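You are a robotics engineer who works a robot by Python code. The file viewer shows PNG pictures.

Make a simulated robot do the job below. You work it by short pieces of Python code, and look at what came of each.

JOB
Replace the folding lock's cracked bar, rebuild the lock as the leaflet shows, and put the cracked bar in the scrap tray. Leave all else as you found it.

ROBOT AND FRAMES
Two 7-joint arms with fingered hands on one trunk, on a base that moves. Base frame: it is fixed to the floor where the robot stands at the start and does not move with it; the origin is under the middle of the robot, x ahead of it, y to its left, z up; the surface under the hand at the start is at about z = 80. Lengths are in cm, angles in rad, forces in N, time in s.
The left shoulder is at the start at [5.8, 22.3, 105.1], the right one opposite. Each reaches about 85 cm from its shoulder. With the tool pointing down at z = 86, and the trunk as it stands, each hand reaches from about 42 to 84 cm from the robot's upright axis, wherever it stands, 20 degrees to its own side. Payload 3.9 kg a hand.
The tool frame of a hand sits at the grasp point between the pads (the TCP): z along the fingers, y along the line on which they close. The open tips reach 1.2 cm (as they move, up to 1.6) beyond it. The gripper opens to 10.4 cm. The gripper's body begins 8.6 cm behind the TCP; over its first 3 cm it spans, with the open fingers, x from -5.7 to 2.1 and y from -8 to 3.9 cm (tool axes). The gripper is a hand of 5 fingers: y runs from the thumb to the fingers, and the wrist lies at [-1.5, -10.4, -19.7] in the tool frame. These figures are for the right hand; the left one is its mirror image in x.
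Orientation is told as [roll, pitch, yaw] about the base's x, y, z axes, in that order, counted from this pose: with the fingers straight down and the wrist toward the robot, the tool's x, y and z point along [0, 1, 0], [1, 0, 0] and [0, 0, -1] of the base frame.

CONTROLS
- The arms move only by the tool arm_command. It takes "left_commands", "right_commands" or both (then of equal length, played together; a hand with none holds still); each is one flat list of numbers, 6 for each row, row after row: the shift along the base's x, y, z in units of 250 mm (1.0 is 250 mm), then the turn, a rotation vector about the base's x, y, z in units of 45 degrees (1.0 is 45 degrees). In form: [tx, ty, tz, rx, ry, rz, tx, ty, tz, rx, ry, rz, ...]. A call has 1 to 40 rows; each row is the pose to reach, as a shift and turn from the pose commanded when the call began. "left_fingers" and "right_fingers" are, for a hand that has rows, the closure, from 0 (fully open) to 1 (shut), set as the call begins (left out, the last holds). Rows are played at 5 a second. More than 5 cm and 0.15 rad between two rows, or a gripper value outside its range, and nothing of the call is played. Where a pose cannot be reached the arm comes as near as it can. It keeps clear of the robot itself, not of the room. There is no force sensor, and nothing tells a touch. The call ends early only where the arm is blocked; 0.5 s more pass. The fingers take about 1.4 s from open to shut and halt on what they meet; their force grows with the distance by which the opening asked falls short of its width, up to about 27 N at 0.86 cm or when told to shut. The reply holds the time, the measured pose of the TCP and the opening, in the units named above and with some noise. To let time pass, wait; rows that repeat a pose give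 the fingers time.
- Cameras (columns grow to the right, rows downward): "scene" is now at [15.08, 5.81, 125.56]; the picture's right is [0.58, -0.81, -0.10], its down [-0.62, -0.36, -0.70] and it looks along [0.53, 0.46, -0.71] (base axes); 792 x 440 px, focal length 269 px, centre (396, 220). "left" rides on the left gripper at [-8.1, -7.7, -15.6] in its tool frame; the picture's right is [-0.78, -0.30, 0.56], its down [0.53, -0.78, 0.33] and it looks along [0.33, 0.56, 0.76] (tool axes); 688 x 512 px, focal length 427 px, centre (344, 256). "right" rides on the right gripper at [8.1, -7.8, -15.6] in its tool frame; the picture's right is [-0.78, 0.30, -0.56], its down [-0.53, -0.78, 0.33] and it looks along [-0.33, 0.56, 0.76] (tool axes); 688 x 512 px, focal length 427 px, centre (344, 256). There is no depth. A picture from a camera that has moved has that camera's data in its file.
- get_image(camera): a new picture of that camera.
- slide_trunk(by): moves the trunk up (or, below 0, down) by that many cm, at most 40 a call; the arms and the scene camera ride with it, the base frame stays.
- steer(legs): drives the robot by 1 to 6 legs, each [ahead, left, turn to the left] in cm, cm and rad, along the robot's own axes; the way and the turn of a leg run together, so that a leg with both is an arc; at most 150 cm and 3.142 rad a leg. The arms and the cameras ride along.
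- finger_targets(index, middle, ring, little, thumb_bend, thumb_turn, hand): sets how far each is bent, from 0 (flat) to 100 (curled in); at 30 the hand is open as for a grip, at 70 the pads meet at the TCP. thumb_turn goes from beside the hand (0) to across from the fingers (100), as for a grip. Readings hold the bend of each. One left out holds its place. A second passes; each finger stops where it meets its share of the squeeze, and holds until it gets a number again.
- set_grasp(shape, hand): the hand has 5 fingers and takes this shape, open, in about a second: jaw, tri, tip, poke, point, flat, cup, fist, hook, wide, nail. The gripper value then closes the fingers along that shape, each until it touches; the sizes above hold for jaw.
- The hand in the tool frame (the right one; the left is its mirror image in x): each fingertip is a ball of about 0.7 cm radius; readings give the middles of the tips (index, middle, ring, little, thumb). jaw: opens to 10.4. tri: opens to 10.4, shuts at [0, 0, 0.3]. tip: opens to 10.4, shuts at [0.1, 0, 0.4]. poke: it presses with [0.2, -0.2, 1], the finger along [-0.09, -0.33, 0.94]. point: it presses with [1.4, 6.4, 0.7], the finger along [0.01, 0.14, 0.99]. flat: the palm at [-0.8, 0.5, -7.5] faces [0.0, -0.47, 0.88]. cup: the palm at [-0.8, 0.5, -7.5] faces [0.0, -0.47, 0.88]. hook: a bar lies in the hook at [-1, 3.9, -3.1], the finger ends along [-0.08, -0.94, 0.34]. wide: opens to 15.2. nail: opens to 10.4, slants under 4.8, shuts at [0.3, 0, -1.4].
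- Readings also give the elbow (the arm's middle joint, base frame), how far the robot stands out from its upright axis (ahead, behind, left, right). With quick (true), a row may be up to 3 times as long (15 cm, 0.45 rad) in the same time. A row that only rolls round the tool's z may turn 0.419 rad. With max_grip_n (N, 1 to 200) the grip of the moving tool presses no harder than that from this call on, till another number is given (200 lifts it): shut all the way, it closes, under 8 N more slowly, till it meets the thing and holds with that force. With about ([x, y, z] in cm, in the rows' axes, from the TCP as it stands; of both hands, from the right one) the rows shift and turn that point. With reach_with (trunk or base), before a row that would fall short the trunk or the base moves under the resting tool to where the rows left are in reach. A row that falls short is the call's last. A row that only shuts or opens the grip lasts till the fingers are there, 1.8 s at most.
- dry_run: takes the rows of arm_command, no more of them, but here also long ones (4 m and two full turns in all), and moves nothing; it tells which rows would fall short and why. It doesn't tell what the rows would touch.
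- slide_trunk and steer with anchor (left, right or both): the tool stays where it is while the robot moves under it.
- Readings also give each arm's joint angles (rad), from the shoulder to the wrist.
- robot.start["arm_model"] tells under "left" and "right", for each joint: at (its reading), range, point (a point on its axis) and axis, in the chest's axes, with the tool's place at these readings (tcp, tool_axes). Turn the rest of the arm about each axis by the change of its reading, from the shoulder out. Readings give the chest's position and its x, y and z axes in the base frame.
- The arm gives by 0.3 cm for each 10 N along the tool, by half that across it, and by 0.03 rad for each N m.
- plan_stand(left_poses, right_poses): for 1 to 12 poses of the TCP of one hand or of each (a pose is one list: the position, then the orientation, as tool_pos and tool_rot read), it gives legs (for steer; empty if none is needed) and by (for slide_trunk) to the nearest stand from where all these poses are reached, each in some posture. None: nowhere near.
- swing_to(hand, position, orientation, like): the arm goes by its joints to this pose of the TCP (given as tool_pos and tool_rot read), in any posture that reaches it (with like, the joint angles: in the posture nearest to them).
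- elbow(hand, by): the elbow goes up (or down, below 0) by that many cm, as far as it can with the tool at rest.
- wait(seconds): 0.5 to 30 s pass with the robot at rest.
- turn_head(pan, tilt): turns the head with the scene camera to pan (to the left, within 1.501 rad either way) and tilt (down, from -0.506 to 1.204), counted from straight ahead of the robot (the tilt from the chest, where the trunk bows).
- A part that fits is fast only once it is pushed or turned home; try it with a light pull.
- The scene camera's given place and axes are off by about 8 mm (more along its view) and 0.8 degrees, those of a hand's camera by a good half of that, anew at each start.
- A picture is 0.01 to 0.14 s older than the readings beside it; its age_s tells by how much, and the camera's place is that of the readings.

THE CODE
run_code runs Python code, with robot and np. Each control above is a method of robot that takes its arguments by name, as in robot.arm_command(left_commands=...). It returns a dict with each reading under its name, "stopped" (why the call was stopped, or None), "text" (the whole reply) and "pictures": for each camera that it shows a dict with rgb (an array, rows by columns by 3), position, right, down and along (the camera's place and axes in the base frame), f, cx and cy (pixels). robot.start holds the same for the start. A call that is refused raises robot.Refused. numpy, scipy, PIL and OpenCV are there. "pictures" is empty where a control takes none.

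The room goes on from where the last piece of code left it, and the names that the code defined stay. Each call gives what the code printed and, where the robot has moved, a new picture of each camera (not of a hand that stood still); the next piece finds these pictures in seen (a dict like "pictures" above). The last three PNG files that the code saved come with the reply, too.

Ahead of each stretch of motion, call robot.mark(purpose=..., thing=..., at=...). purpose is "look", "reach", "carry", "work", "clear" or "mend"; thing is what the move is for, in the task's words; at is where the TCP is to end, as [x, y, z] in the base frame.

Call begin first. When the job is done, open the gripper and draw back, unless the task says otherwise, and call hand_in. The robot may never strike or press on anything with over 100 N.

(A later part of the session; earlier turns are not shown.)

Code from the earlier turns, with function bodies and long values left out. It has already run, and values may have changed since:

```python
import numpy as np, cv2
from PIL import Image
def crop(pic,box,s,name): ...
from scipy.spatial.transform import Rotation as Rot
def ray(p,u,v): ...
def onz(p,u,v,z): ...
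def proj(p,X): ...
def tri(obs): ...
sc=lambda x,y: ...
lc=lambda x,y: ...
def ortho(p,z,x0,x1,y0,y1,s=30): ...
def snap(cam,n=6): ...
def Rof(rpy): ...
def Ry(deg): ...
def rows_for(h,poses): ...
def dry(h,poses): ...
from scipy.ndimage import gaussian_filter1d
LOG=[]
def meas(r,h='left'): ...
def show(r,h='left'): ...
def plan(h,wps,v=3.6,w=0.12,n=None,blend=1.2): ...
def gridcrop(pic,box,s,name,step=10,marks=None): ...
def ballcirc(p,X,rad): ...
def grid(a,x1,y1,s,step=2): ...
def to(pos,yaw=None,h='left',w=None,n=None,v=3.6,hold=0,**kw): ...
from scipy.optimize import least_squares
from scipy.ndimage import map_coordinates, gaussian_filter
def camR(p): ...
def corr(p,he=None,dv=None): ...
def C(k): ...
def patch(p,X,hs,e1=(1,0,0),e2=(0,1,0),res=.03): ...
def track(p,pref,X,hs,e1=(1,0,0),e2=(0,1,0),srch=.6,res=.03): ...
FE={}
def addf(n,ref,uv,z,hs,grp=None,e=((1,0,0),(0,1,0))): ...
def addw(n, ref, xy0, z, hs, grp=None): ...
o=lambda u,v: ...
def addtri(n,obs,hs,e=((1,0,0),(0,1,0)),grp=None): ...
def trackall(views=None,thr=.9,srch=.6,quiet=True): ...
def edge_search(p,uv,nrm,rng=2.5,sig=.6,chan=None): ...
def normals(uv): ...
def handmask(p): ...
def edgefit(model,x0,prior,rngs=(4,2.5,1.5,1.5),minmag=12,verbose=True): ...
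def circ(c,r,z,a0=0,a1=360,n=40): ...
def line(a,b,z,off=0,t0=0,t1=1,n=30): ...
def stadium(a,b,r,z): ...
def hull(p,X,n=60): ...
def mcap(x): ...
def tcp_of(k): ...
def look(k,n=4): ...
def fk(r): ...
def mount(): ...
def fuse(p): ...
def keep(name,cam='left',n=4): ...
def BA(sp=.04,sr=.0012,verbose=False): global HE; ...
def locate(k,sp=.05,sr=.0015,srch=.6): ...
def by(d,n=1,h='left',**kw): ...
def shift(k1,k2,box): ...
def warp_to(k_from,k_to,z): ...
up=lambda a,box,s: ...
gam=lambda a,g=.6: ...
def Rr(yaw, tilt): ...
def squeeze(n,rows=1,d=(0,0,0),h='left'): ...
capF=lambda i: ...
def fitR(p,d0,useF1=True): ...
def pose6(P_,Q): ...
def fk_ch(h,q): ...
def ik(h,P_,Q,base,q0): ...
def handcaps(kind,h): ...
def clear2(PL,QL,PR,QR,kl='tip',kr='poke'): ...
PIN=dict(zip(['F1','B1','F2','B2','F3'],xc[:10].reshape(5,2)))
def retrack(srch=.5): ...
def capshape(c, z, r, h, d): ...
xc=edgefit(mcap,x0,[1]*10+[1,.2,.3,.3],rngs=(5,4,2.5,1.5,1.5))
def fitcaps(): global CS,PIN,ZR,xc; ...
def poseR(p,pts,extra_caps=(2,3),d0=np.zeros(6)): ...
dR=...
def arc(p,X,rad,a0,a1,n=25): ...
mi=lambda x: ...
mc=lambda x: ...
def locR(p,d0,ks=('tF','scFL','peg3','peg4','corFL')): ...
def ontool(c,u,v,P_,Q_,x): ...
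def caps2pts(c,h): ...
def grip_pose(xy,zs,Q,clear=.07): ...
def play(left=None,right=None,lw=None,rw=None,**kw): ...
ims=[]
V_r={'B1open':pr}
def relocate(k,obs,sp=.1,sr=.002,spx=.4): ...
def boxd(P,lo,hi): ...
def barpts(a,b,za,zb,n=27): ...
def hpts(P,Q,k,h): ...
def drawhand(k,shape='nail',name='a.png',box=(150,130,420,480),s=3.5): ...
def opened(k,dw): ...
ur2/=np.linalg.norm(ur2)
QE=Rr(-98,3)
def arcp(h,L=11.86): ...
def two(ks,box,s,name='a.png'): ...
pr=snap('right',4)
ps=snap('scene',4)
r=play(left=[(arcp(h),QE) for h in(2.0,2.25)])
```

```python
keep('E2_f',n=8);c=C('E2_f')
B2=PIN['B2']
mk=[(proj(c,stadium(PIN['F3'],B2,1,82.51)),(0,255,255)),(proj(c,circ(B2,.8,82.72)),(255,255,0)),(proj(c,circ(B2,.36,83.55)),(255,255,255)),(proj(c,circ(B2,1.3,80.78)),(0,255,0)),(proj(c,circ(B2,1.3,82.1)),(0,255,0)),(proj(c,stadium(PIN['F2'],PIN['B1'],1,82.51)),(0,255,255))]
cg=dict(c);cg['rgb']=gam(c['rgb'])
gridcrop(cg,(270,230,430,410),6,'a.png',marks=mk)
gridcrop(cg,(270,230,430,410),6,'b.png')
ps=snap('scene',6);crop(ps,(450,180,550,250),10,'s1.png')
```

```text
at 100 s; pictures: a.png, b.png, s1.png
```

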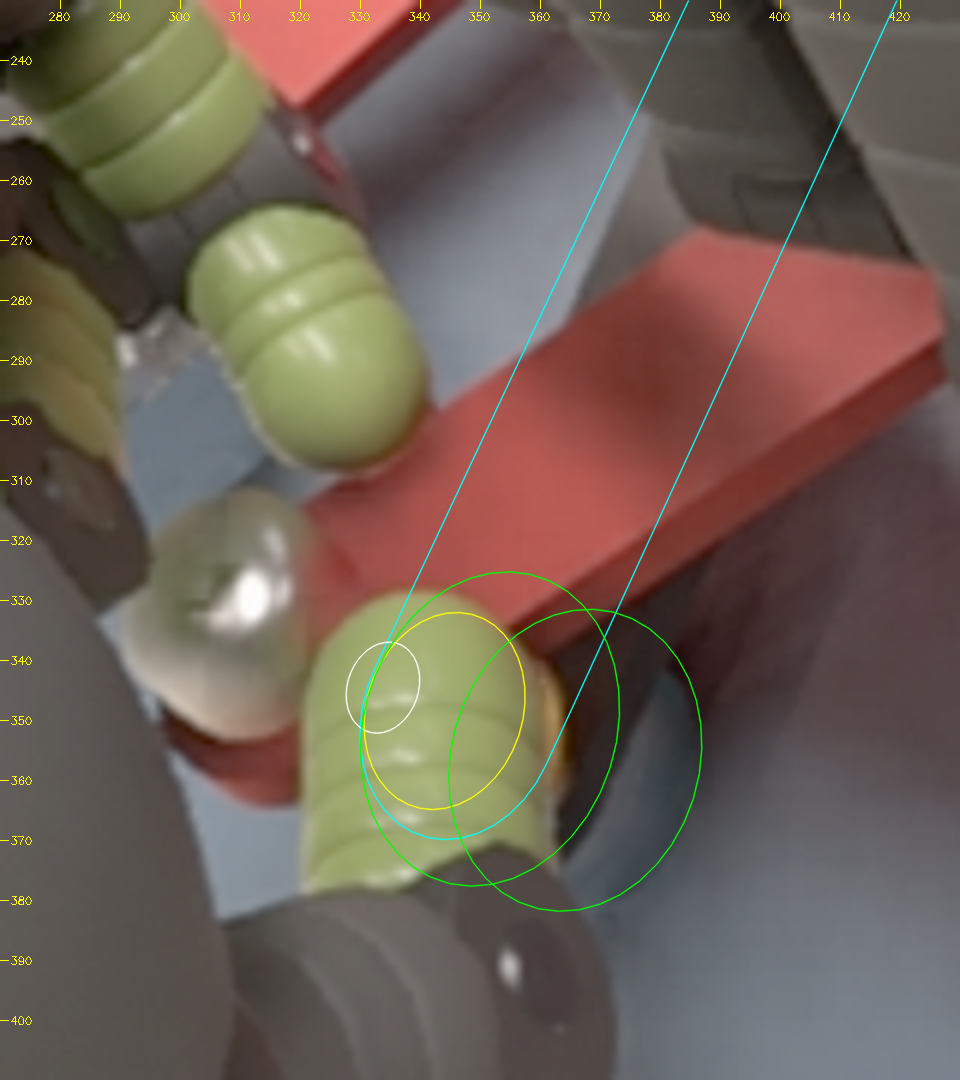

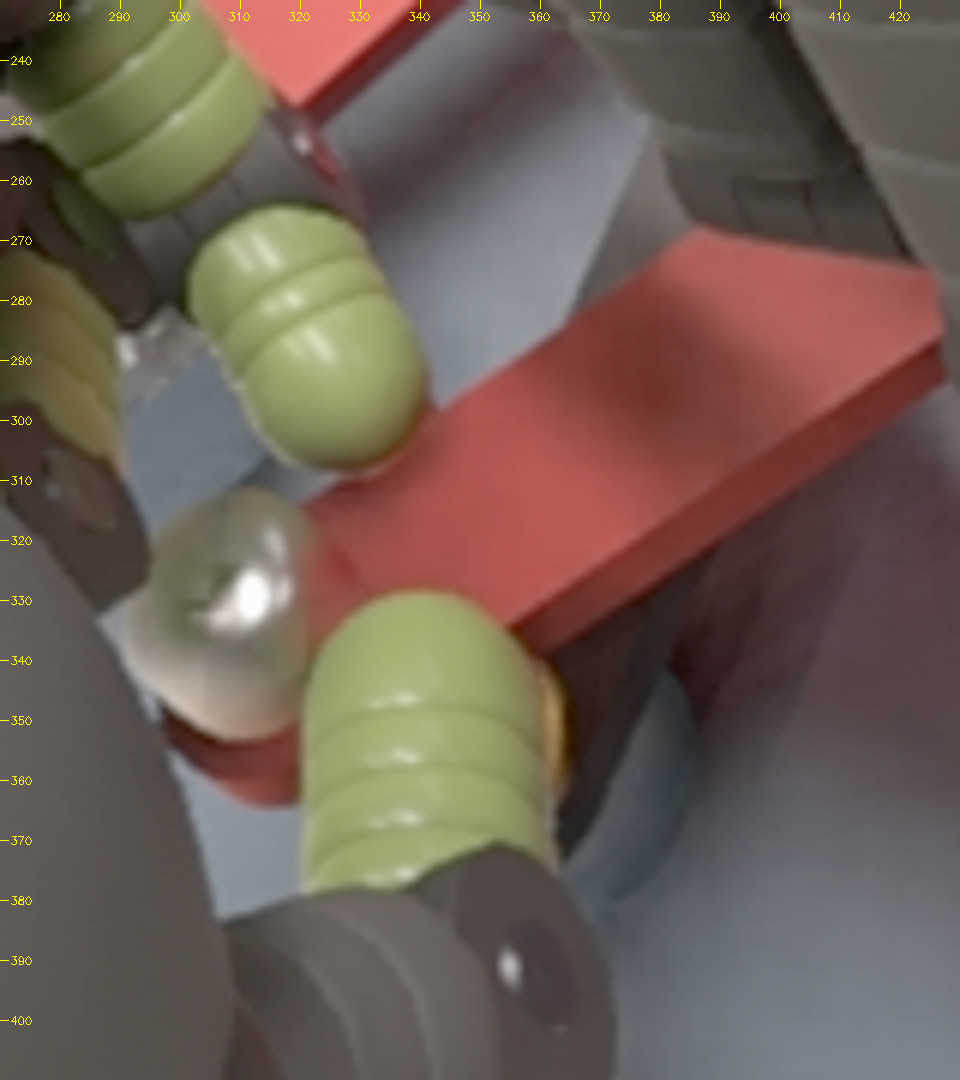

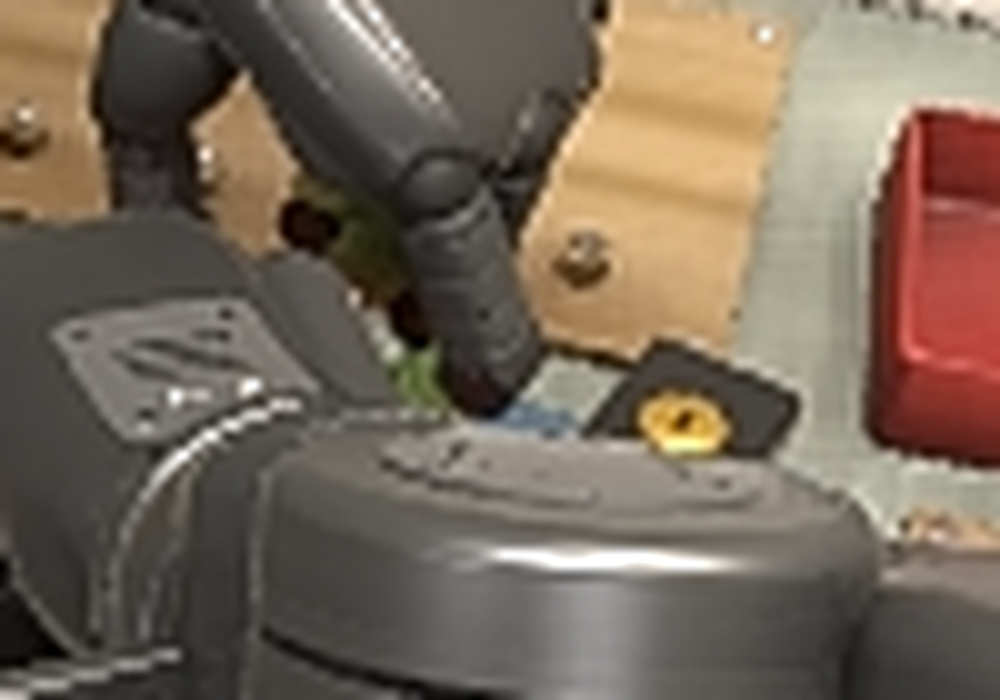

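```python
for r in LOG[-7:]: print(r['t'],list(r['pictures']))
rb=[r for r in LOG if abs(r['t']-95.5)<.05][0]['pictures']['right']
ra_=snap('right',10);V_r['E2_f']=ra_
print(dR)
def locr(p,d0=None,names=('tF','tG','tK','scFL'),verbose=True):
    d0=np.array(dR if d0 is None else d0);obs=[]
    for k in names:
        f=FE[k];uv,s=track(corr(p,d0),C(f['ref']),f['X'],f['hs'],*f['e'],srch=.6)
        if verbose:print(k,uv,s)
        if s>.8:obs.append((f['X'],uv))
    X=np.array([o[0] for o in obs]);ob=np.array([o[1] for o in obs])
    s=least_squares(lambda d:np.r_[((proj(corr(p,d),X)-ob)/.25).ravel(),(d-d0)/[.15,.15,.15,.003,.003,.003]],d0)
    if verbose:print(np.round(s.x,3).tolist(),np.round(s.fun[:-6]*.25,2))
    return s.x
db=locr(rb);da=locr(ra_)
ims=[]
for p,d in((rb,db),(ra_,da)):
    c=corr(p,d);c['rgb']=gam(c['rgb'],.55)
    mk=[(proj(c,stadium(PIN['F3'],B2,1,82.51)),(0,255,255)),(proj(c,stadium(PIN['F3'],(58.1,22.9),1,ZR)),(0,255,0))]
    ims.append(gridcrop(c,(370,390,550,512),6,'a.png',marks=mk))
Image.fromarray(np.concatenate(ims,0)).save('a.png')
```

```text
90.2 []
93.8 []
95.5 []
97.0 []
98.1 []
99.1 []
100.0 []
Traceback (most recent call last):
  File "code88", line 3, in <module>
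    rb=[r for r in LOG if abs(r['t']-95.5)<.05][0]['pictures']['right']
       ~~~~~~~~~~~~~~~~~~~~~~~~~~~~~~~~~~~~~~~~~~~~~~~~~~~~~~~^^^^^^^^^
KeyError: 'right'
at 100 s; pictures: none, as the robot has not moved
```

```python
ra_=snap('right',10);V_r['E2_f']=ra_
print(dR)
def locr(p,d0=None,names=('tF','tG','tK','scFL'),verbose=True):
    d0=np.array(dR if d0 is None else d0);obs=[]
    for k in names:
        f=FE[k];uv,s=track(corr(p,d0),C(f['ref']),f['X'],f['hs'],*f['e'],srch=.6)
        if verbose:print(k,uv,s)
        if s>.8:obs.append((f['X'],uv))
    X=np.array([o[0] for o in obs]);ob=np.array([o[1] for o in obs])
    s=least_squares(lambda d:np.r_[((proj(corr(p,d),X)-ob)/.25).ravel(),(d-d0)/[.15,.15,.15,.003,.003,.003]],d0)
    if verbose:print(np.round(s.x,3).tolist(),np.round(s.fun[:-6]*.25,2))
    return s.x
da=locr(ra_)
c=corr(ra_,da);c['rgb']=gam(c['rgb'],.55)
mk=[(proj(c,stadium(PIN['F3'],B2,1,82.51)),(0,255,255)),(proj(c,stadium(PIN['F3'],(58.1,22.9),1,ZR)),(0,255,0)),(proj(c,stadium(PIN['F1'],PIN['B1'],1,ZR)),(0,255,0)),(proj(c,circ(PIN['F2'],1.3,80.78)),(255,255,0)),(proj(c,circ(PIN['F1'],1.3,80.78)),(255,255,0)),(proj(c,stadium(PIN['F2'],PIN['B1'],1,82.51)),(0,255,255))]
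gridcrop(c,(370,390,550,512),6,'a.png',marks=mk);gridcrop(c,(100,130,560,512),2.5,'b.png',step=50,marks=mk);
```

```text
[ 0.18  0.48 -0.19 -0.01 -0.    0.01]
tF [171.62 373.31] 0.9728648662567139
tG [213.23 432.26] 0.9786766767501831
tK None 0
scFL None 0
[0.191, 0.421, -0.254, -0.014, -0.004, 0.006] [-0.06 -0.03  0.06  0.02]
at 100 s; pictures: a.png, b.png
```

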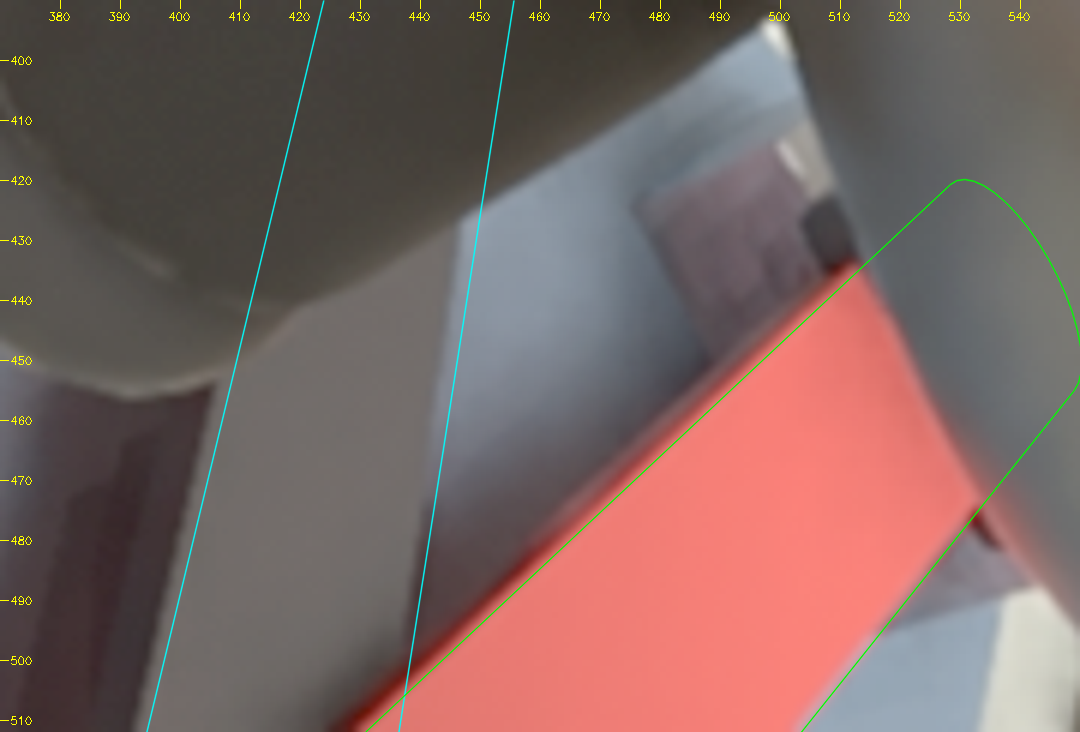

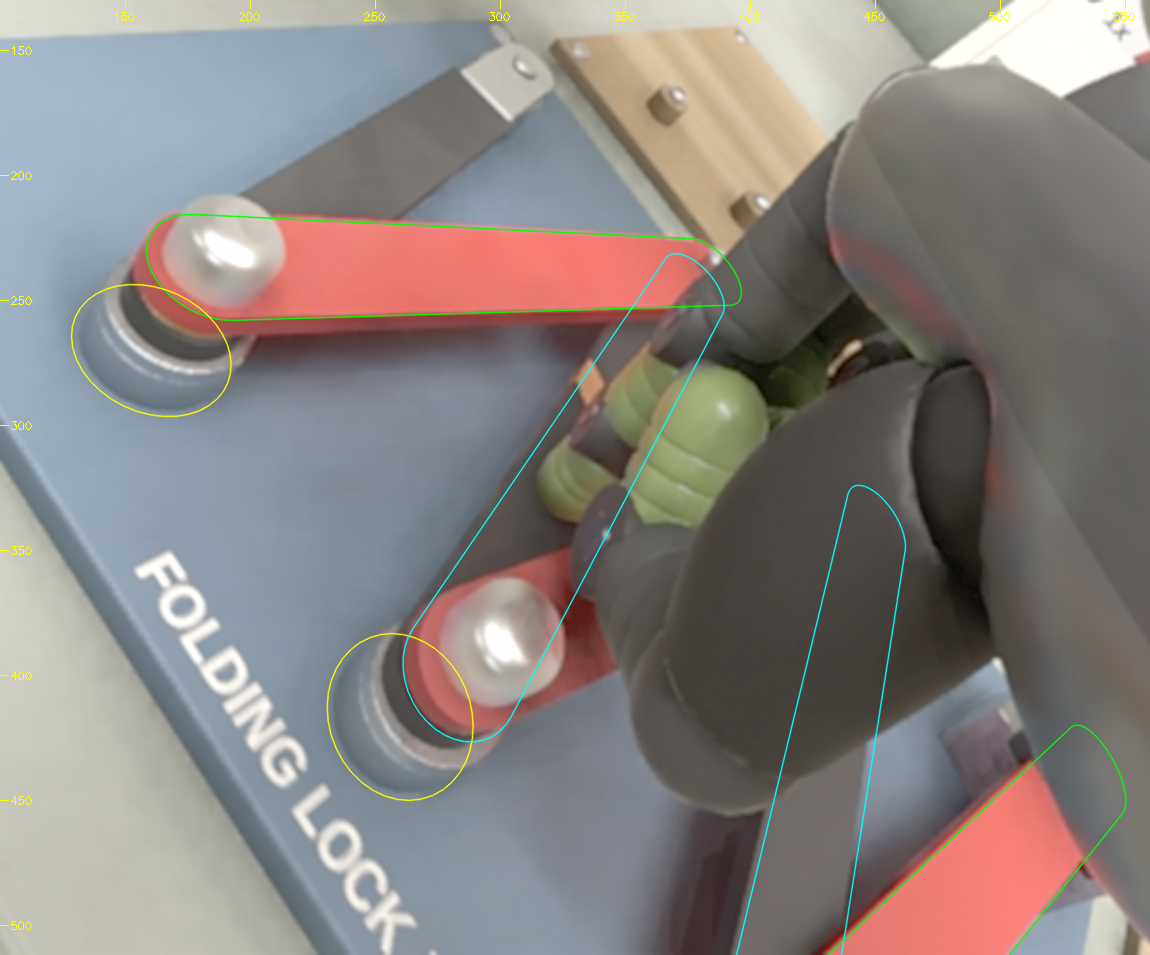

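```python
print(xc)
ims=[]
for k in('E2_d','E2_e','E2_f'):
    p=V_r[k];d=locr(p,verbose=False);c=corr(p,d)
    x=edgefit(lambda x:[(c,hull(c,capshape(PIN['F2']+x[:2],ZR+x[2],*xc[11:])))],[0,0,0],[.05,.05,1],rngs=(6,4,2.5,1.5))
    x1=edgefit(lambda x:[(c,hull(c,capshape(PIN['F1']+x[:2],ZR+x[2],*xc[11:])))],[0,0,0],[.05,.05,1],rngs=(6,4,2.5,1.5))
    c['rgb']=gam(c['rgb'],.7)
    mk=[(hull(c,capshape(PIN['F2'],ZR,*xc[11:])),(0,255,0)),(proj(c,circ(PIN['F2'],1.25,80.78)),(255,255,0)),(proj(c,circ(PIN['F2'],1,ZR)),(0,255,255))]
    u,v=proj(c,np.r_[PIN['F2'],82.5]).astype(int)
    ims.append(gridcrop(c,(u-55,v-50,u+55,v+55),5,'a.png',marks=mk))
Image.fromarray(np.concatenate(ims,1)).save('a.png')
ims=[]
for k in('E2_c','E2_d','E2_e','E2_f'):
    c=dict(C(k));c['rgb']=gam(c['rgb'],.7);u,v=proj(c,np.r_[PIN['F2'],82.9]).astype(int)
    mk=[(hull(c,capshape(PIN['F2'],ZR,*xc[11:])),(0,255,0)),(proj(c,circ(PIN['F2'],1.25,80.78)),(255,255,0))]
    ims.append(gridcrop(c,(u-45,v-45,u+45,v+50),4.4,'b.png',marks=mk))
Image.fromarray(np.concatenate(ims,1)).save('b.png')
```

```text
[41.3  37.14 54.36 36.88 43.16 30.16 56.23 29.91 45.04 23.17 83.14  0.8   0.87  0.13]
fit [-0.162, 0.059, 0.301] sd [0.024, 0.006, 0.03] n 60 mad px 0.19
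fit [-0.033, -0.045, 0.113] sd [0.02, 0.021, 0.031] n 60 mad px 0.18
fit [-0.194, 0.028, 0.332] sd [0.028, 0.007, 0.035] n 60 mad px 0.31
fit [-0.024, -0.04, 0.099] sd [0.022, 0.023, 0.034] n 59 mad px 0.18
fit [-0.213, -0.004, 0.363] sd [0.028, 0.007, 0.033] n 59 mad px 0.25
fit [-0.002, -0.038, 0.08] sd [0.021, 0.021, 0.031] n 60 mad px 0.18
at 100 s; pictures: a.png, b.png
```

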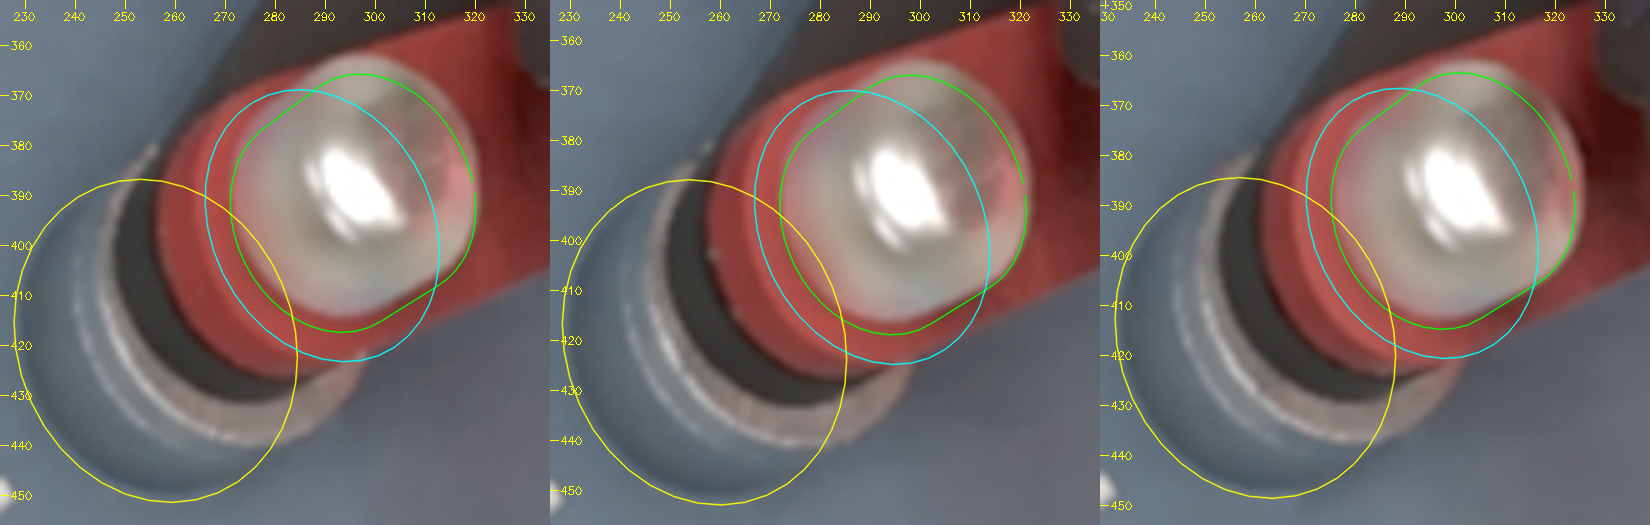

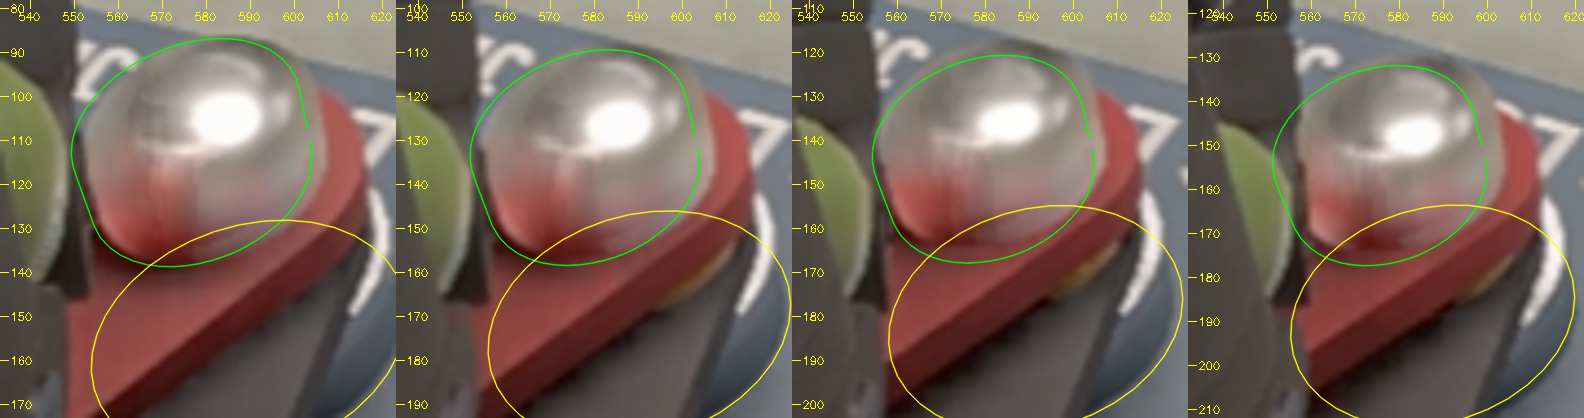

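```python
robot.mark(purpose='mend',thing='middle red bar with the loosened back cap: lay it down on its pin',at=[55.1,29.7,83.05])
ps=[(arcp(h)+[0,dy,0],QE) for h,dy in((2.05,-.15),(1.7,-.35),(1.35,-.4),(1.15,-.4))]
r=play(left=ps)
P_,Q_=look('E2_g');show(r,'right')
two(['E2_f','E2_g'],(250,220,430,420),4)
```

```text
t 102.2 stopped None pos [55.19 29.74 83.17] err [-0.03 -0.09 -0.11] rot [-0.002, -0.054, -1.712] w 0.89 tips [-0.25, 1.05, -1.26] [-0.13, -1.37, -1.36] chest [3.36, 8.3, 105.61]
E2_g feat 0 rms 0 tcp [55.18 29.72 83.14] rpy [-0.0016, -0.0531, -1.7126] err [-0.03 -0.11 -0.14]
t 102.2 stopped None pos [47.03 32.42 83.34] err [-0.08  0.03  0.59] rot [-0.003, -0.32, 0.838] w 0.03 tips [0.3, -0.07, 0.24] [0.63, -0.41, -4.08] chest [3.36, 8.3, 105.61]
at 103 s; pictures: scene, left, a.png
```

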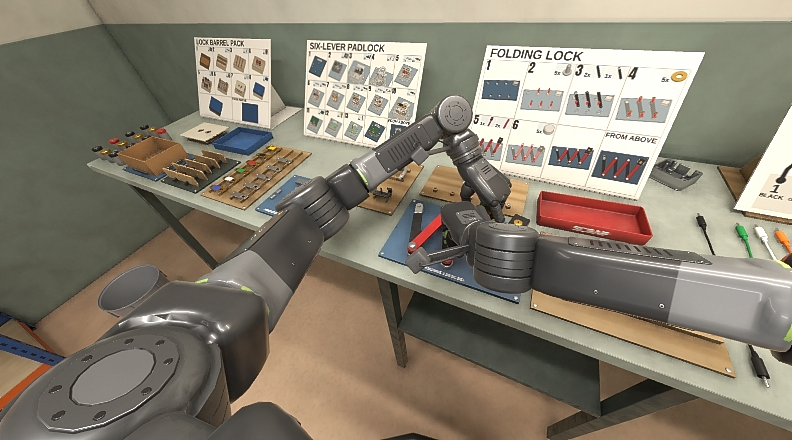

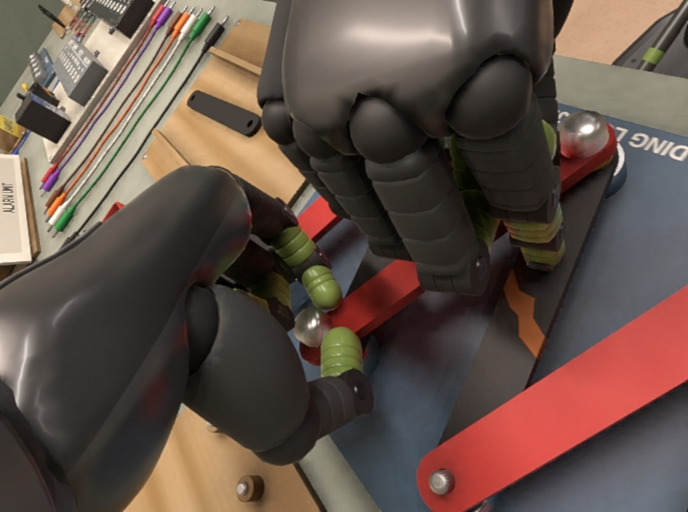

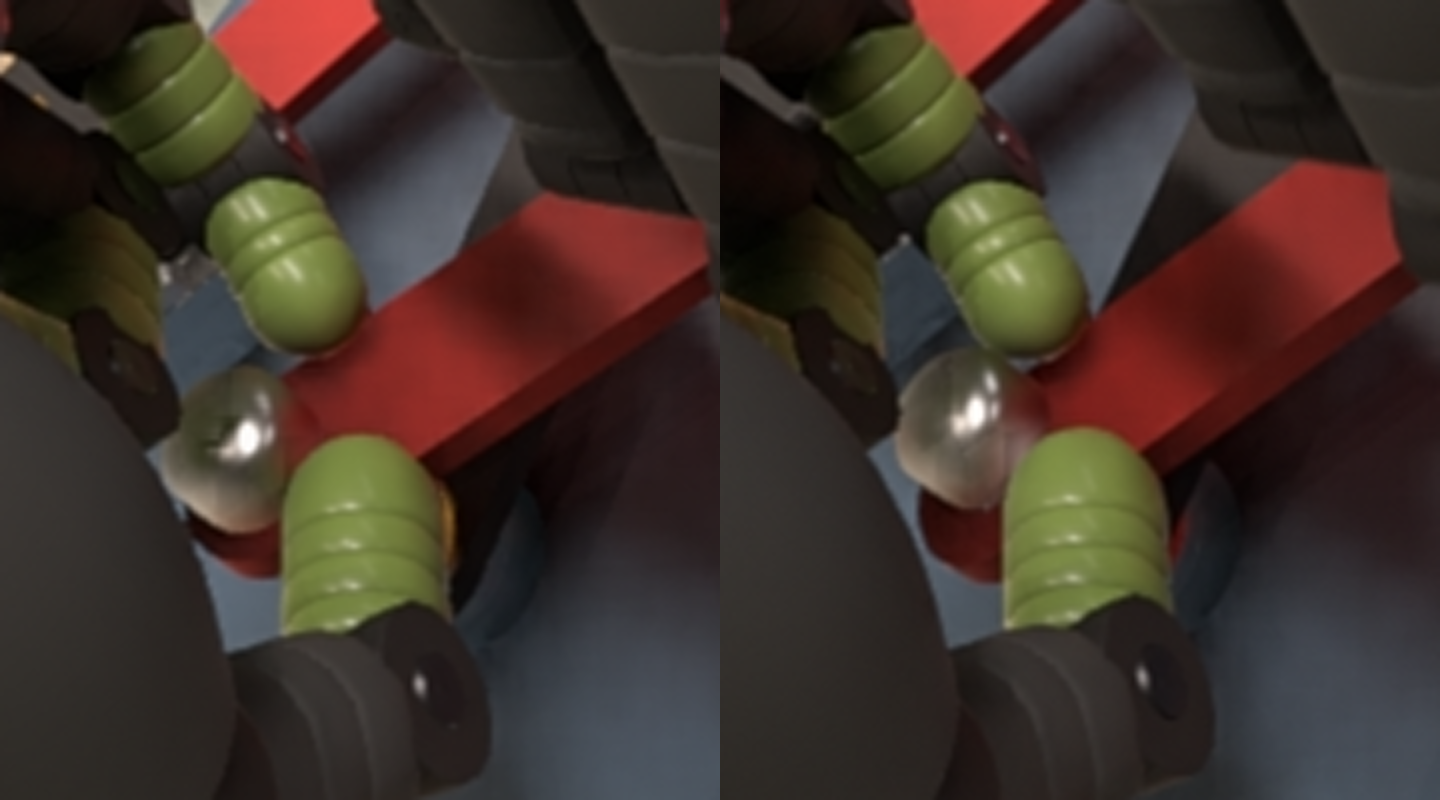

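```python
keep('E2_g2',n=8);c=C('E2_g2');V_r['E2_g']=snap('right',6)
def barR(yaw,pitch,roll): return Rot.from_euler('ZYX',[yaw,-pitch,roll]).as_matrix()
def baredges(o,Rb,s0,s1,which):
    s=np.linspace(s0,s1,25)[:,None];return [o+(np.c_[s,np.full_like(s,y),np.full_like(s,z)])@Rb.T for y,z in which]
def mdl(x):
    o=np.r_[PIN['F2']+x[3:5],ZR+.05+x[5]];Rb=barR(*x[:3])
    E=baredges(o,Rb,8.6,10.8,[(1,0),(1,-.4),(-1,0)])+baredges(o,Rb,.2,1.6,[(1,0),(1,-.4)])
    return [(c,proj(c,e)) for e in E]
x=edgefit(mdl,[-.035,.08,.2,0,0,0],[.03,.05,.3,.1,.1,.08],rngs=(5,3,2,1.5),minmag=5)
print(np.degrees(x[:3]))
cg=dict(c);cg['rgb']=gam(c['rgb'])
o=np.r_[PIN['F2']+x[3:5],ZR+.05+x[5]];Rb=barR(*x[:3]);st=stadium((0,0),(13.06,0),1,0)
mk=[(proj(c,o+st@Rb.T),(0,255,0)),(proj(c,o+(st-[0,0,.4])@Rb.T),(0,160,0)),(proj(c,o+circ((13.06,0),.4,0)@Rb.T),(0,255,0)),(proj(c,stadium(PIN['F3'],B2,1,82.51)),(0,255,255)),(proj(c,circ(B2,1.25,80.78)),(255,255,0))]
gridcrop(cg,(270,230,430,410),6,'a.png',marks=mk);print(o+Rb@[13.06,0,0])
crop(V_r['E2_g'],(210,330,560,512),3,'b.png')
```

```text
fit [-0.025, 0.049, 0.317, 0.0, 1.23, 2.154] sd [0.013, 0.023, 0.006, 0.1, 0.112, 0.191] n 83 mad px 0.07
[-1.45  2.82 18.15]
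[56.2  31.06 85.99]
at 104 s; pictures: a.png, b.png
```

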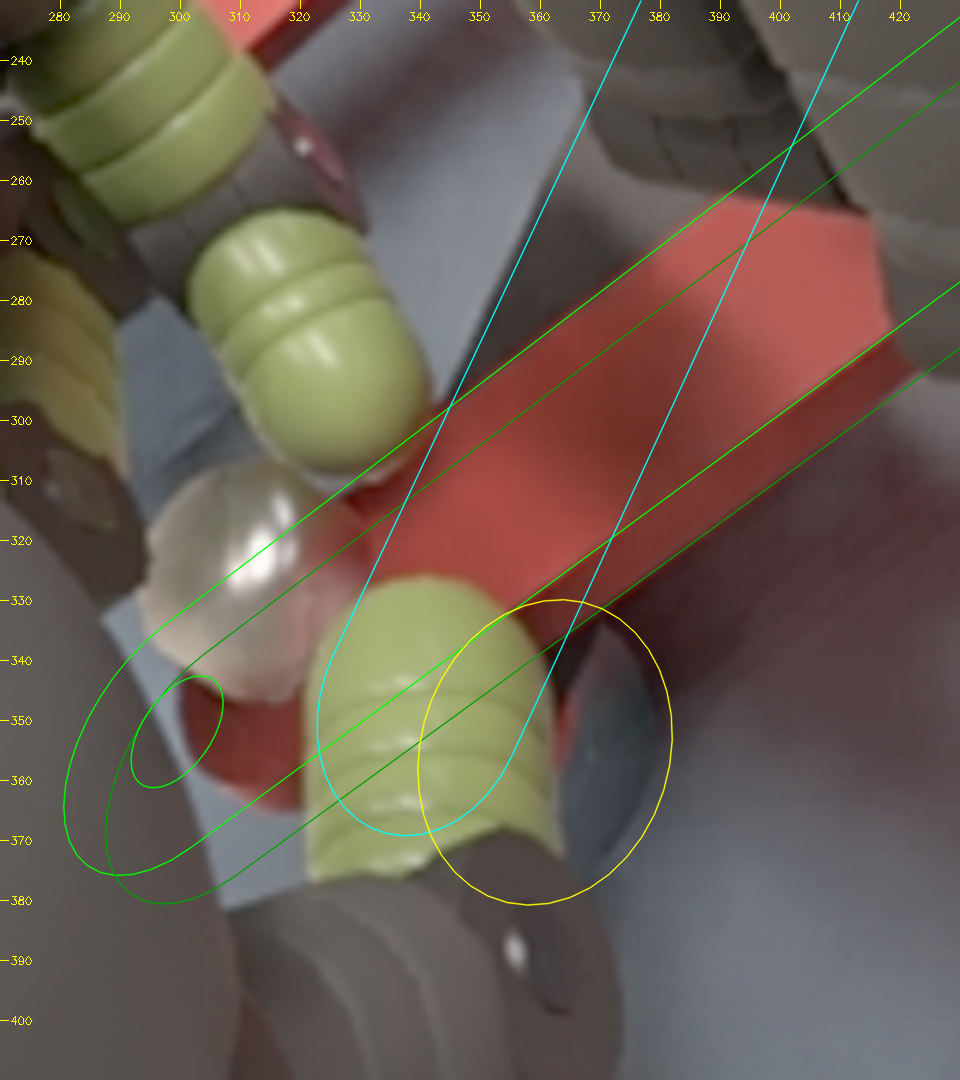

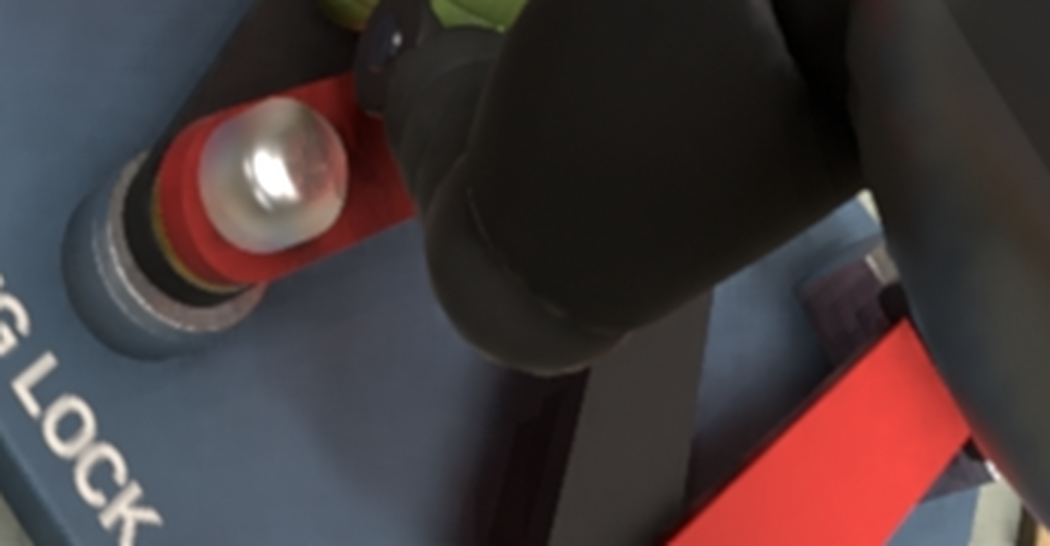

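```python
def fitbar(c,pv,x0,segs,endarc,dz=lambda x:.03+.8*np.hypot(x[1],x[2]),prior=(.03,.05,.3,.05),rngs=(5,3,2,1.5)):
    def pose(x): Rb=barR(*x[:3]);return np.r_[pv,ZR+dz(x)]+Rb[:,0]*x[3],Rb
    def mdl(x):
        o,Rb=pose(x);E=[]
        for s0,s1,w in segs:E+=baredges(o,Rb,s0,s1,w)
        for a0,a1,z in endarc:E.append(o+circ((13.06,0),1,z,a0,a1,20)@Rb.T)
        return [(c,proj(c,e)) for e in E]
    x=edgefit(mdl,x0,prior,rngs=rngs,minmag=5);return x,pose(x)
# camera tie: nest B2 and pin B1
for k in ('E2_g2',):
    c=C(k);cg=dict(c);cg['rgb']=gam(c['rgb'],.5);cg.pop('_g0.6',None)
    x,(o,Rb)=fitbar(cg,PIN['F2'],[-.035,.05,.25,0],[(8.3,10.5,[(1,0),(1,-.4),(-1,0)])],[(25,70,-.4)])
    print(np.degrees(x[:3]),'hole',o+Rb@[13.06,0,0])
    mk=[(proj(c,o+st@Rb.T),(0,255,0)),(proj(c,o+(st-[0,0,.4])@Rb.T),(0,160,0)),(proj(c,o+circ((13.06,0),.4,0)@Rb.T),(0,255,0)),(proj(c,stadium(PIN['F3'],B2,1,82.51)),(0,255,255)),(proj(c,circ(B2,1.25,80.78)),(255,255,0)),(proj(c,circ(PIN['F2'],1.25,80.78)),(255,255,0)),(proj(c,stadium(PIN['F1'],PIN['B1'],1,ZR)),(0,255,255))]
    xcap=edgefit(lambda y:[(cg,hull(c,o+capshape((13.06+y[0],y[1]),0,*xc[11:])@Rb.T))],[-.3,-.3],[.5,.5])
    mk.append((hull(c,o+capshape((13.06+xcap[0],xcap[1]),0,*xc[11:])@Rb.T),(255,0,255)))
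    gridcrop(cg,(270,230,430,410),6,'a.png',marks=mk);gridcrop(cg,(380,90,688,512),2.6,'b.png',step=50,marks=mk)
```

```text
fit [0.096, 0.231, 0.278, -0.926] sd [0.008, 0.011, 0.006, 0.045] n 63 mad px 0.17
[ 5.53 13.22 15.94] hole [54.92 31.29 86.24]
fit [-0.162, -0.233] sd [0.01, 0.013] n 17 mad px 0.36
at 104 s; pictures: a.png, b.png
```

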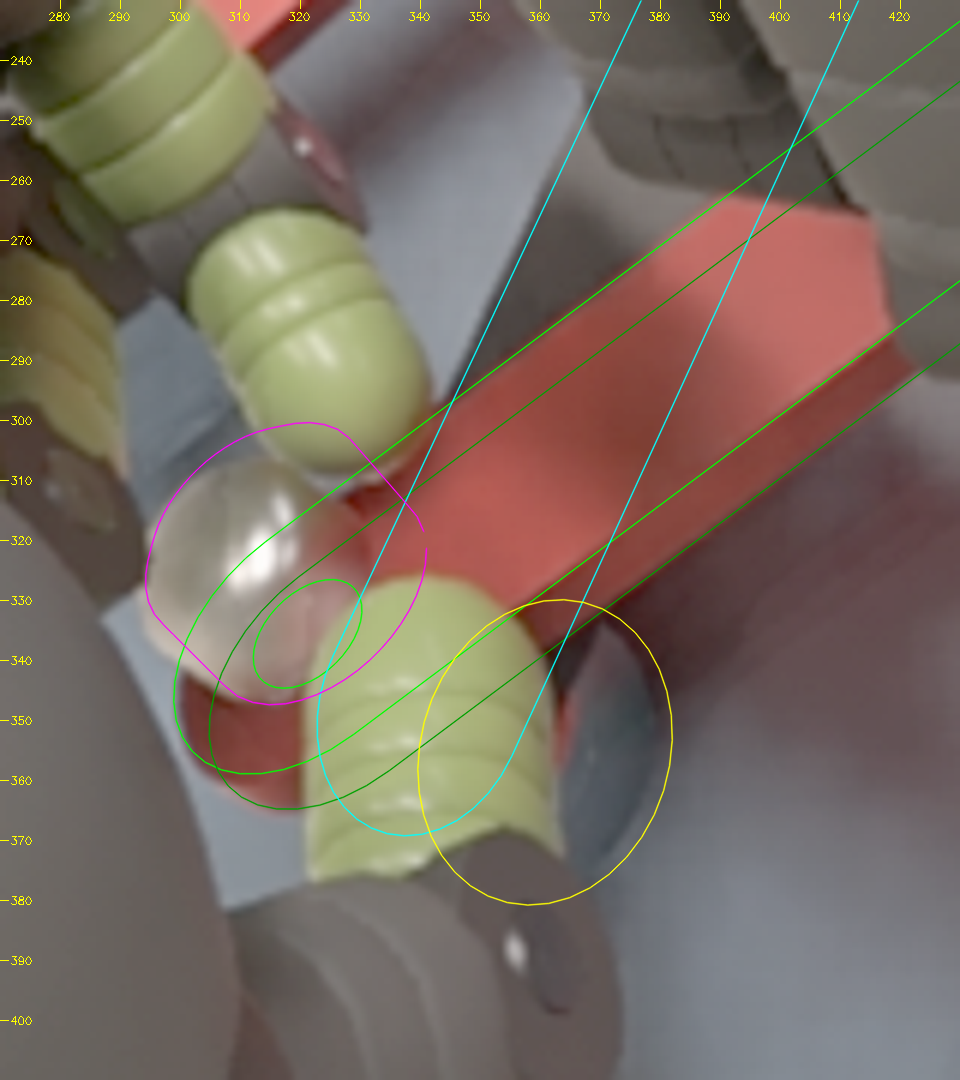

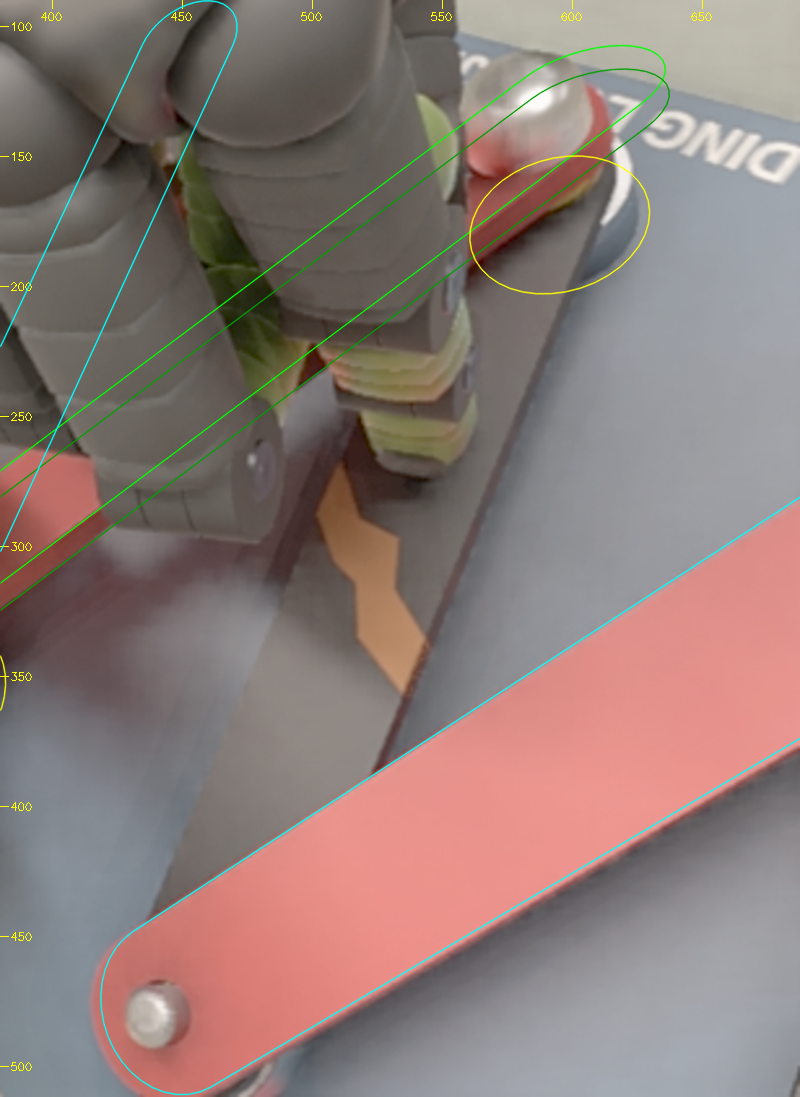

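```python
def prof_edges(p,uv0,dirn,L=45):
    n=np.array([-dirn[1],dirn[0]]);n/=np.linalg.norm(n);t=np.arange(-L,L,.25);d=np.array(dirn)/np.linalg.norm(dirn)
    g=p['rgb'].astype(float);acc=0
    for s in np.arange(-4,4.1,1):
        pts=np.array(uv0)+s*d+t[:,None]*n;acc=acc+np.stack([map_coordinates(g[...,k],[pts[:,1]-.5,pts[:,0]-.5],order=3) for k in range(3)],1)
    acc/=9;R=gaussian_filter1d(np.log(acc[:,0]+5),2,order=1)
    from scipy.signal import find_peaks
    pk,_=find_peaks(abs(R),height=.008);return [(np.array(uv0)+t[i]*n,t[i],R[i]) for i in pk]
for k in('E2_b','E2_c','E2_d','E2_e','E2_f','E2_g2'):
    c=C(k);E=prof_edges(c,(378,301),(1,-.74));print(k,tcp_of(k)[0],[(round(e[1],1),round(e[2],3)) for e in E])
    P_,Q_=tcp_of(k)
    if k in('E2_b','E2_c'):
        for y,z in((-1,0),(1,0),(1,-.4)):
            uv=proj(c,np.array([np.r_[PIN['F2']+ur2*s+np.array([-ur2[1],ur2[0]])*y,ZR+z] for s in np.linspace(7,12,200)]))
            d=np.array([1,-.74]);d/=np.linalg.norm(d);n=np.array([-d[1],d[0]]);i=np.argmin(abs((uv-[378,301])@d));print('   model',round((uv[i]-[378,301])@n,1),'s',round(7+5*i/199,1))
```

```text
E2_b [55.19 29.73 82.03] [(np.float64(-29.0), np.float64(0.108)), (np.float64(12.2), np.float64(-0.038)), (np.float64(18.8), np.float64(-0.073)), (np.float64(21.5), np.float64(0.013)), (np.float64(33.0), np.float64(0.021)), (np.float64(37.5), np.float64(0.015)), (np.float64(42.0), np.float64(0.016))]
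   model -29.5 s 9.9
   model 10.5 s 9.7
   model 15.7 s 9.8
E2_c [55.33 29.95 81.97] [(np.float64(-33.2), np.float64(0.119)), (np.float64(7.5), np.float64(-0.035)), (np.float64(14.5), np.float64(-0.072)), (np.float64(17.0), np.float64(0.011)), (np.float64(28.8), np.float64(0.023)), (np.float64(32.8), np.float64(0.013)), (np.float64(37.8), np.float64(0.014))]
   model -34.4 s 10.1
   model 5.1 s 9.9
   model 10.4 s 10.0
E2_d [55.14 29.88 82.97] [(np.float64(-26.0), np.float64(0.104)), (np.float64(12.5), np.float64(-0.019)), (np.float64(20.2), np.float64(-0.078)), (np.float64(33.8), np.float64(0.013)), (np.float64(39.0), np.float64(0.011)), (np.float64(43.5), np.float64(0.009))]
E2_e [55.12 29.94 83.66] [(np.float64(-44.2), np.float64(-0.064)), (np.float64(-41.8), np.float64(0.008)), (np.float64(-37.2), np.float64(-0.009)), (np.float64(-24.5), np.float64(0.107)), (np.float64(6.5), np.float64(0.008)), (np.float64(13.2), np.float64(-0.022)), (np.float64(21.2), np.float64(-0.073)), (np.float64(24.8), np.float64(0.009)), (np.float64(34.5), np.float64(0.013))]
E2_f [54.92 30.07 84.28] [(np.float64(-44.0), np.float64(0.013)), (np.float64(-24.0), np.float64(-0.018)), (np.float64(-22.2), np.float64(-0.019)), (np.float64(-20.2), np.float64(0.011)), (np.float64(14.5), np.float64(-0.034)), (np.float64(22.2), np.float64(-0.087)), (np.float64(26.5), np.float64(0.008)), (np.float64(28.5), np.float64(-0.015)), (np.float64(42.0), np.float64(0.009))]
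E2_g2 [55.18 29.7  83.17] [(np.float64(-36.2), np.float64(-0.067)), (np.float64(-23.2), np.float64(0.11)), (np.float64(20.2), np.float64(-0.083)), (np.float64(34.2), np.float64(0.012)), (np.float64(39.2), np.float64(0.01)), (np.float64(43.5), np.float64(0.01))]
at 104 s; pictures: none, as the robot has not moved
```

```python
def tie(k,ref,pts,sp=.1,sr=.002,srch=.45,verbose=True):
    obs=[]
    for X,hs in pts:
        X=np.array(X,float);uv,s=track(C(k),C(ref),X,hs,srch=srch)
        if verbose:print('  ',X,None if uv is None else np.round(uv-proj(C(k),X),1),round(s,3))
        if s>.85:obs.append((X,uv))
    return relocate(k,obs,sp,sr,.25)
c=C('E2_c')
pts=[(onz(c,427.5,469,83.6),.3),(onz(c,517,297,82.51),.8),(onz(c,655,120,80.78),.6),(onz(c,226,480,81.5),.25),(onz(c,207,97,81.4),1.0)]
for k in('E2_b','E2_d','E2_e','E2_f','E2_g2'): tie(k,'E2_c',pts)
```

```text
[54.29 36.98 83.6 ] None 0
   [48.82 33.81 82.51] [ 1.  -0.6] 0.995
   [40.81 30.8  80.78] None 0
   [64.76 32.03 81.5 ] [ 1.6 -1.1] 0.987
   [57.9   1.15 81.4 ] None 0
E2_b [ 0. -0. -0.  0.] tcp [55.23 29.76 82.1 ] err [ 0.01 -0.07 -1.18] rpy [-0.0026, -0.0507, -1.7142]
   [54.29 36.98 83.6 ] [ 1.4 -0.5] 0.981
   [48.82 33.81 82.51] [ 0.5 -0.1] 0.993
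   [40.81 30.8  80.78] None 0
   [64.76 32.03 81.5 ] [ 1.6 -0.7] 0.988
   [57.9   1.15 81.4 ] [-1.2 -0.9] 0.992
E2_d [ 0.  -0.1  0.  -0.  -0.2  0.1  0.2  0. ] tcp [55.15 29.89 83.03] err [-0.06  0.05 -0.25] rpy [-0.0016, -0.0465, -1.7135]
   [54.29 36.98 83.6 ] [-0.7  1. ] 0.98
   [48.82 33.81 82.51] [-1.3  0. ] 0.993
   [40.81 30.8  80.78] None 0
   [64.76 32.03 81.5 ] [0.1 0.7] 0.98
   [57.9   1.15 81.4 ] [-1.6 -0.6] 0.995
E2_e [-0.1 -0.2  0.2  0.1 -0.2 -0.1  0.   0.2] tcp [55.07 29.92 83.63] err [-0.14  0.09  0.35] rpy [0.0014, -0.0495, -1.7134]
   [54.29 36.98 83.6 ] [1.9 3. ] 0.97
   [48.82 33.81 82.51] [1.1 2.1] 0.987
   [40.81 30.8  80.78] None 0
   [64.76 32.03 81.5 ] [2.2 2.2] 0.981
   [57.9   1.15 81.4 ] [-1.2 -0.2] 0.983
E2_f [ 0.  -0.   0.2  0.  -0.4 -0.3  0.1  0.3] tcp [54.89 29.97 84.32] err [-0.33  0.13  1.04] rpy [0.004, -0.048, -1.7123]
   [54.29 36.98 83.6 ] None 0
   [48.82 33.81 82.51] [-4.5 -0. ] 0.991
   [40.81 30.8  80.78] None 0
   [64.76 32.03 81.5 ] [-1.3 -0.4] 0.983
   [57.9   1.15 81.4 ] [-1.9 -0.8] 0.991
E2_g2 [ 0.2  0.1 -0.3 -0.3 -0.   0.3] tcp [55.06 29.78 83.15] err [-0.15 -0.06 -0.13] rpy [0.0019, -0.0497, -1.7126]
at 104 s; pictures: none, as the robot has not moved
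```

```python
def G(k,g=.5):
    c=dict(C(k));c['rgb']=gam(c['rgb'],g);c.pop('_g0.6',None);c['_hm']=np.zeros(c['rgb'].shape[:2],np.uint8);return c
def red_model(c,o,Rb,W,T,L=13.06,segs=((8.5,10.3),(.1,1.3)),ea=(15,65)):
    E=baredges(o,Rb,*segs[0],[(W,0),(W,-T),(-W,0)])+baredges(o,Rb,*segs[1],[(W,0),(W,-T)])
    E+=[o+circ((L,0),W,-T,*ea,20)@Rb.T,o+circ((0,0),W,-T,120,175,20)@Rb.T]
    return [(c,proj(c,e)) for e in E]
cb,cc=G('E2_b'),G('E2_c')
def m0(x): return red_model(cc,np.r_[PIN['F2']+x[:2],ZR],barR(x[2],0,0),x[3],x[4],x[5])
x0=edgefit(m0,[0,0,-.02,1,.45,13.06],[.1,.1,.01,.05,.05,.1],minmag=4)
ims=[gridcrop(cc,(280,250,430,390),5,'a.png',marks=[(m[1],(0,255,0)) for m in m0(x0)])]
for k in('E2_d','E2_e','E2_f','E2_g2'):
    c=G(k)
    def pose(x): Rb=barR(*x[:3]);return np.r_[PIN['F2']+x0[:2]+x[3:5],ZR+.8*np.hypot(x[1],x[2])+x[5]]+Rb[:,2]*.2-[0,0,.2],Rb
    m1=lambda x:red_model(c,*pose(x),x0[3],x0[4],x0[5])
    x=edgefit(m1,[-.025,{'E2_d':.04,'E2_e':.1,'E2_f':.14,'E2_g2':.04}[k],.15,0,0,0],[.02,.03,.1,.03,.03,.03],minmag=4,rngs=(5,3,2,1.5));o,Rb=pose(x)
    print(k,np.degrees(x[:3]),'hole shift',o+Rb@[x0[5],0,0]-(np.r_[PIN['F2']+x0[:2],ZR]+barR(x0[2],0,0)@[x0[5],0,0]))
ims.append(gridcrop(c,(280,250,430,390),5,'a.png',marks=[(m[1],(0,255,0)) for m in m1(x)]))
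Image.fromarray(np.concatenate(ims,1)).save('a.png')
```

```text
fit [-0.081, 0.101, -0.019, 1.021, 0.495, 13.081] sd [0.006, 0.003, 0.0, 0.002, 0.006, 0.011] n 149 mad px 0.13
fit [-0.016, 0.065, 0.094, 0.0, 0.006, -0.001] sd [0.002, 0.003, 0.003, 0.011, 0.013, 0.025] n 152 mad px 0.12
E2_d [-0.89  3.7   5.39] hole shift [-0.04  0.03  0.93]
fit [-0.01, 0.112, 0.116, -0.023, 0.003, 0.001] sd [0.002, 0.004, 0.003, 0.012, 0.013, 0.026] n 153 mad px 0.15
E2_e [-0.59  6.44  6.64] hole shift [-0.13  0.09  1.6 ]
fit [-0.012, 0.16, 0.149, -0.004, 0.022, -0.004] sd [0.002, 0.004, 0.004, 0.011, 0.013, 0.027] n 152 mad px 0.09
E2_f [-0.69  9.15  8.56] hole shift [-0.2   0.09  2.25]
fit [-0.021, 0.06, 0.211, 0.018, -0.032, 0.014] sd [0.003, 0.004, 0.003, 0.014, 0.018, 0.033] n 141 mad px 0.14
E2_g2 [-1.19  3.43 12.1 ] hole shift [-0.02 -0.1   0.97]
at 104 s; pictures: a.png
```

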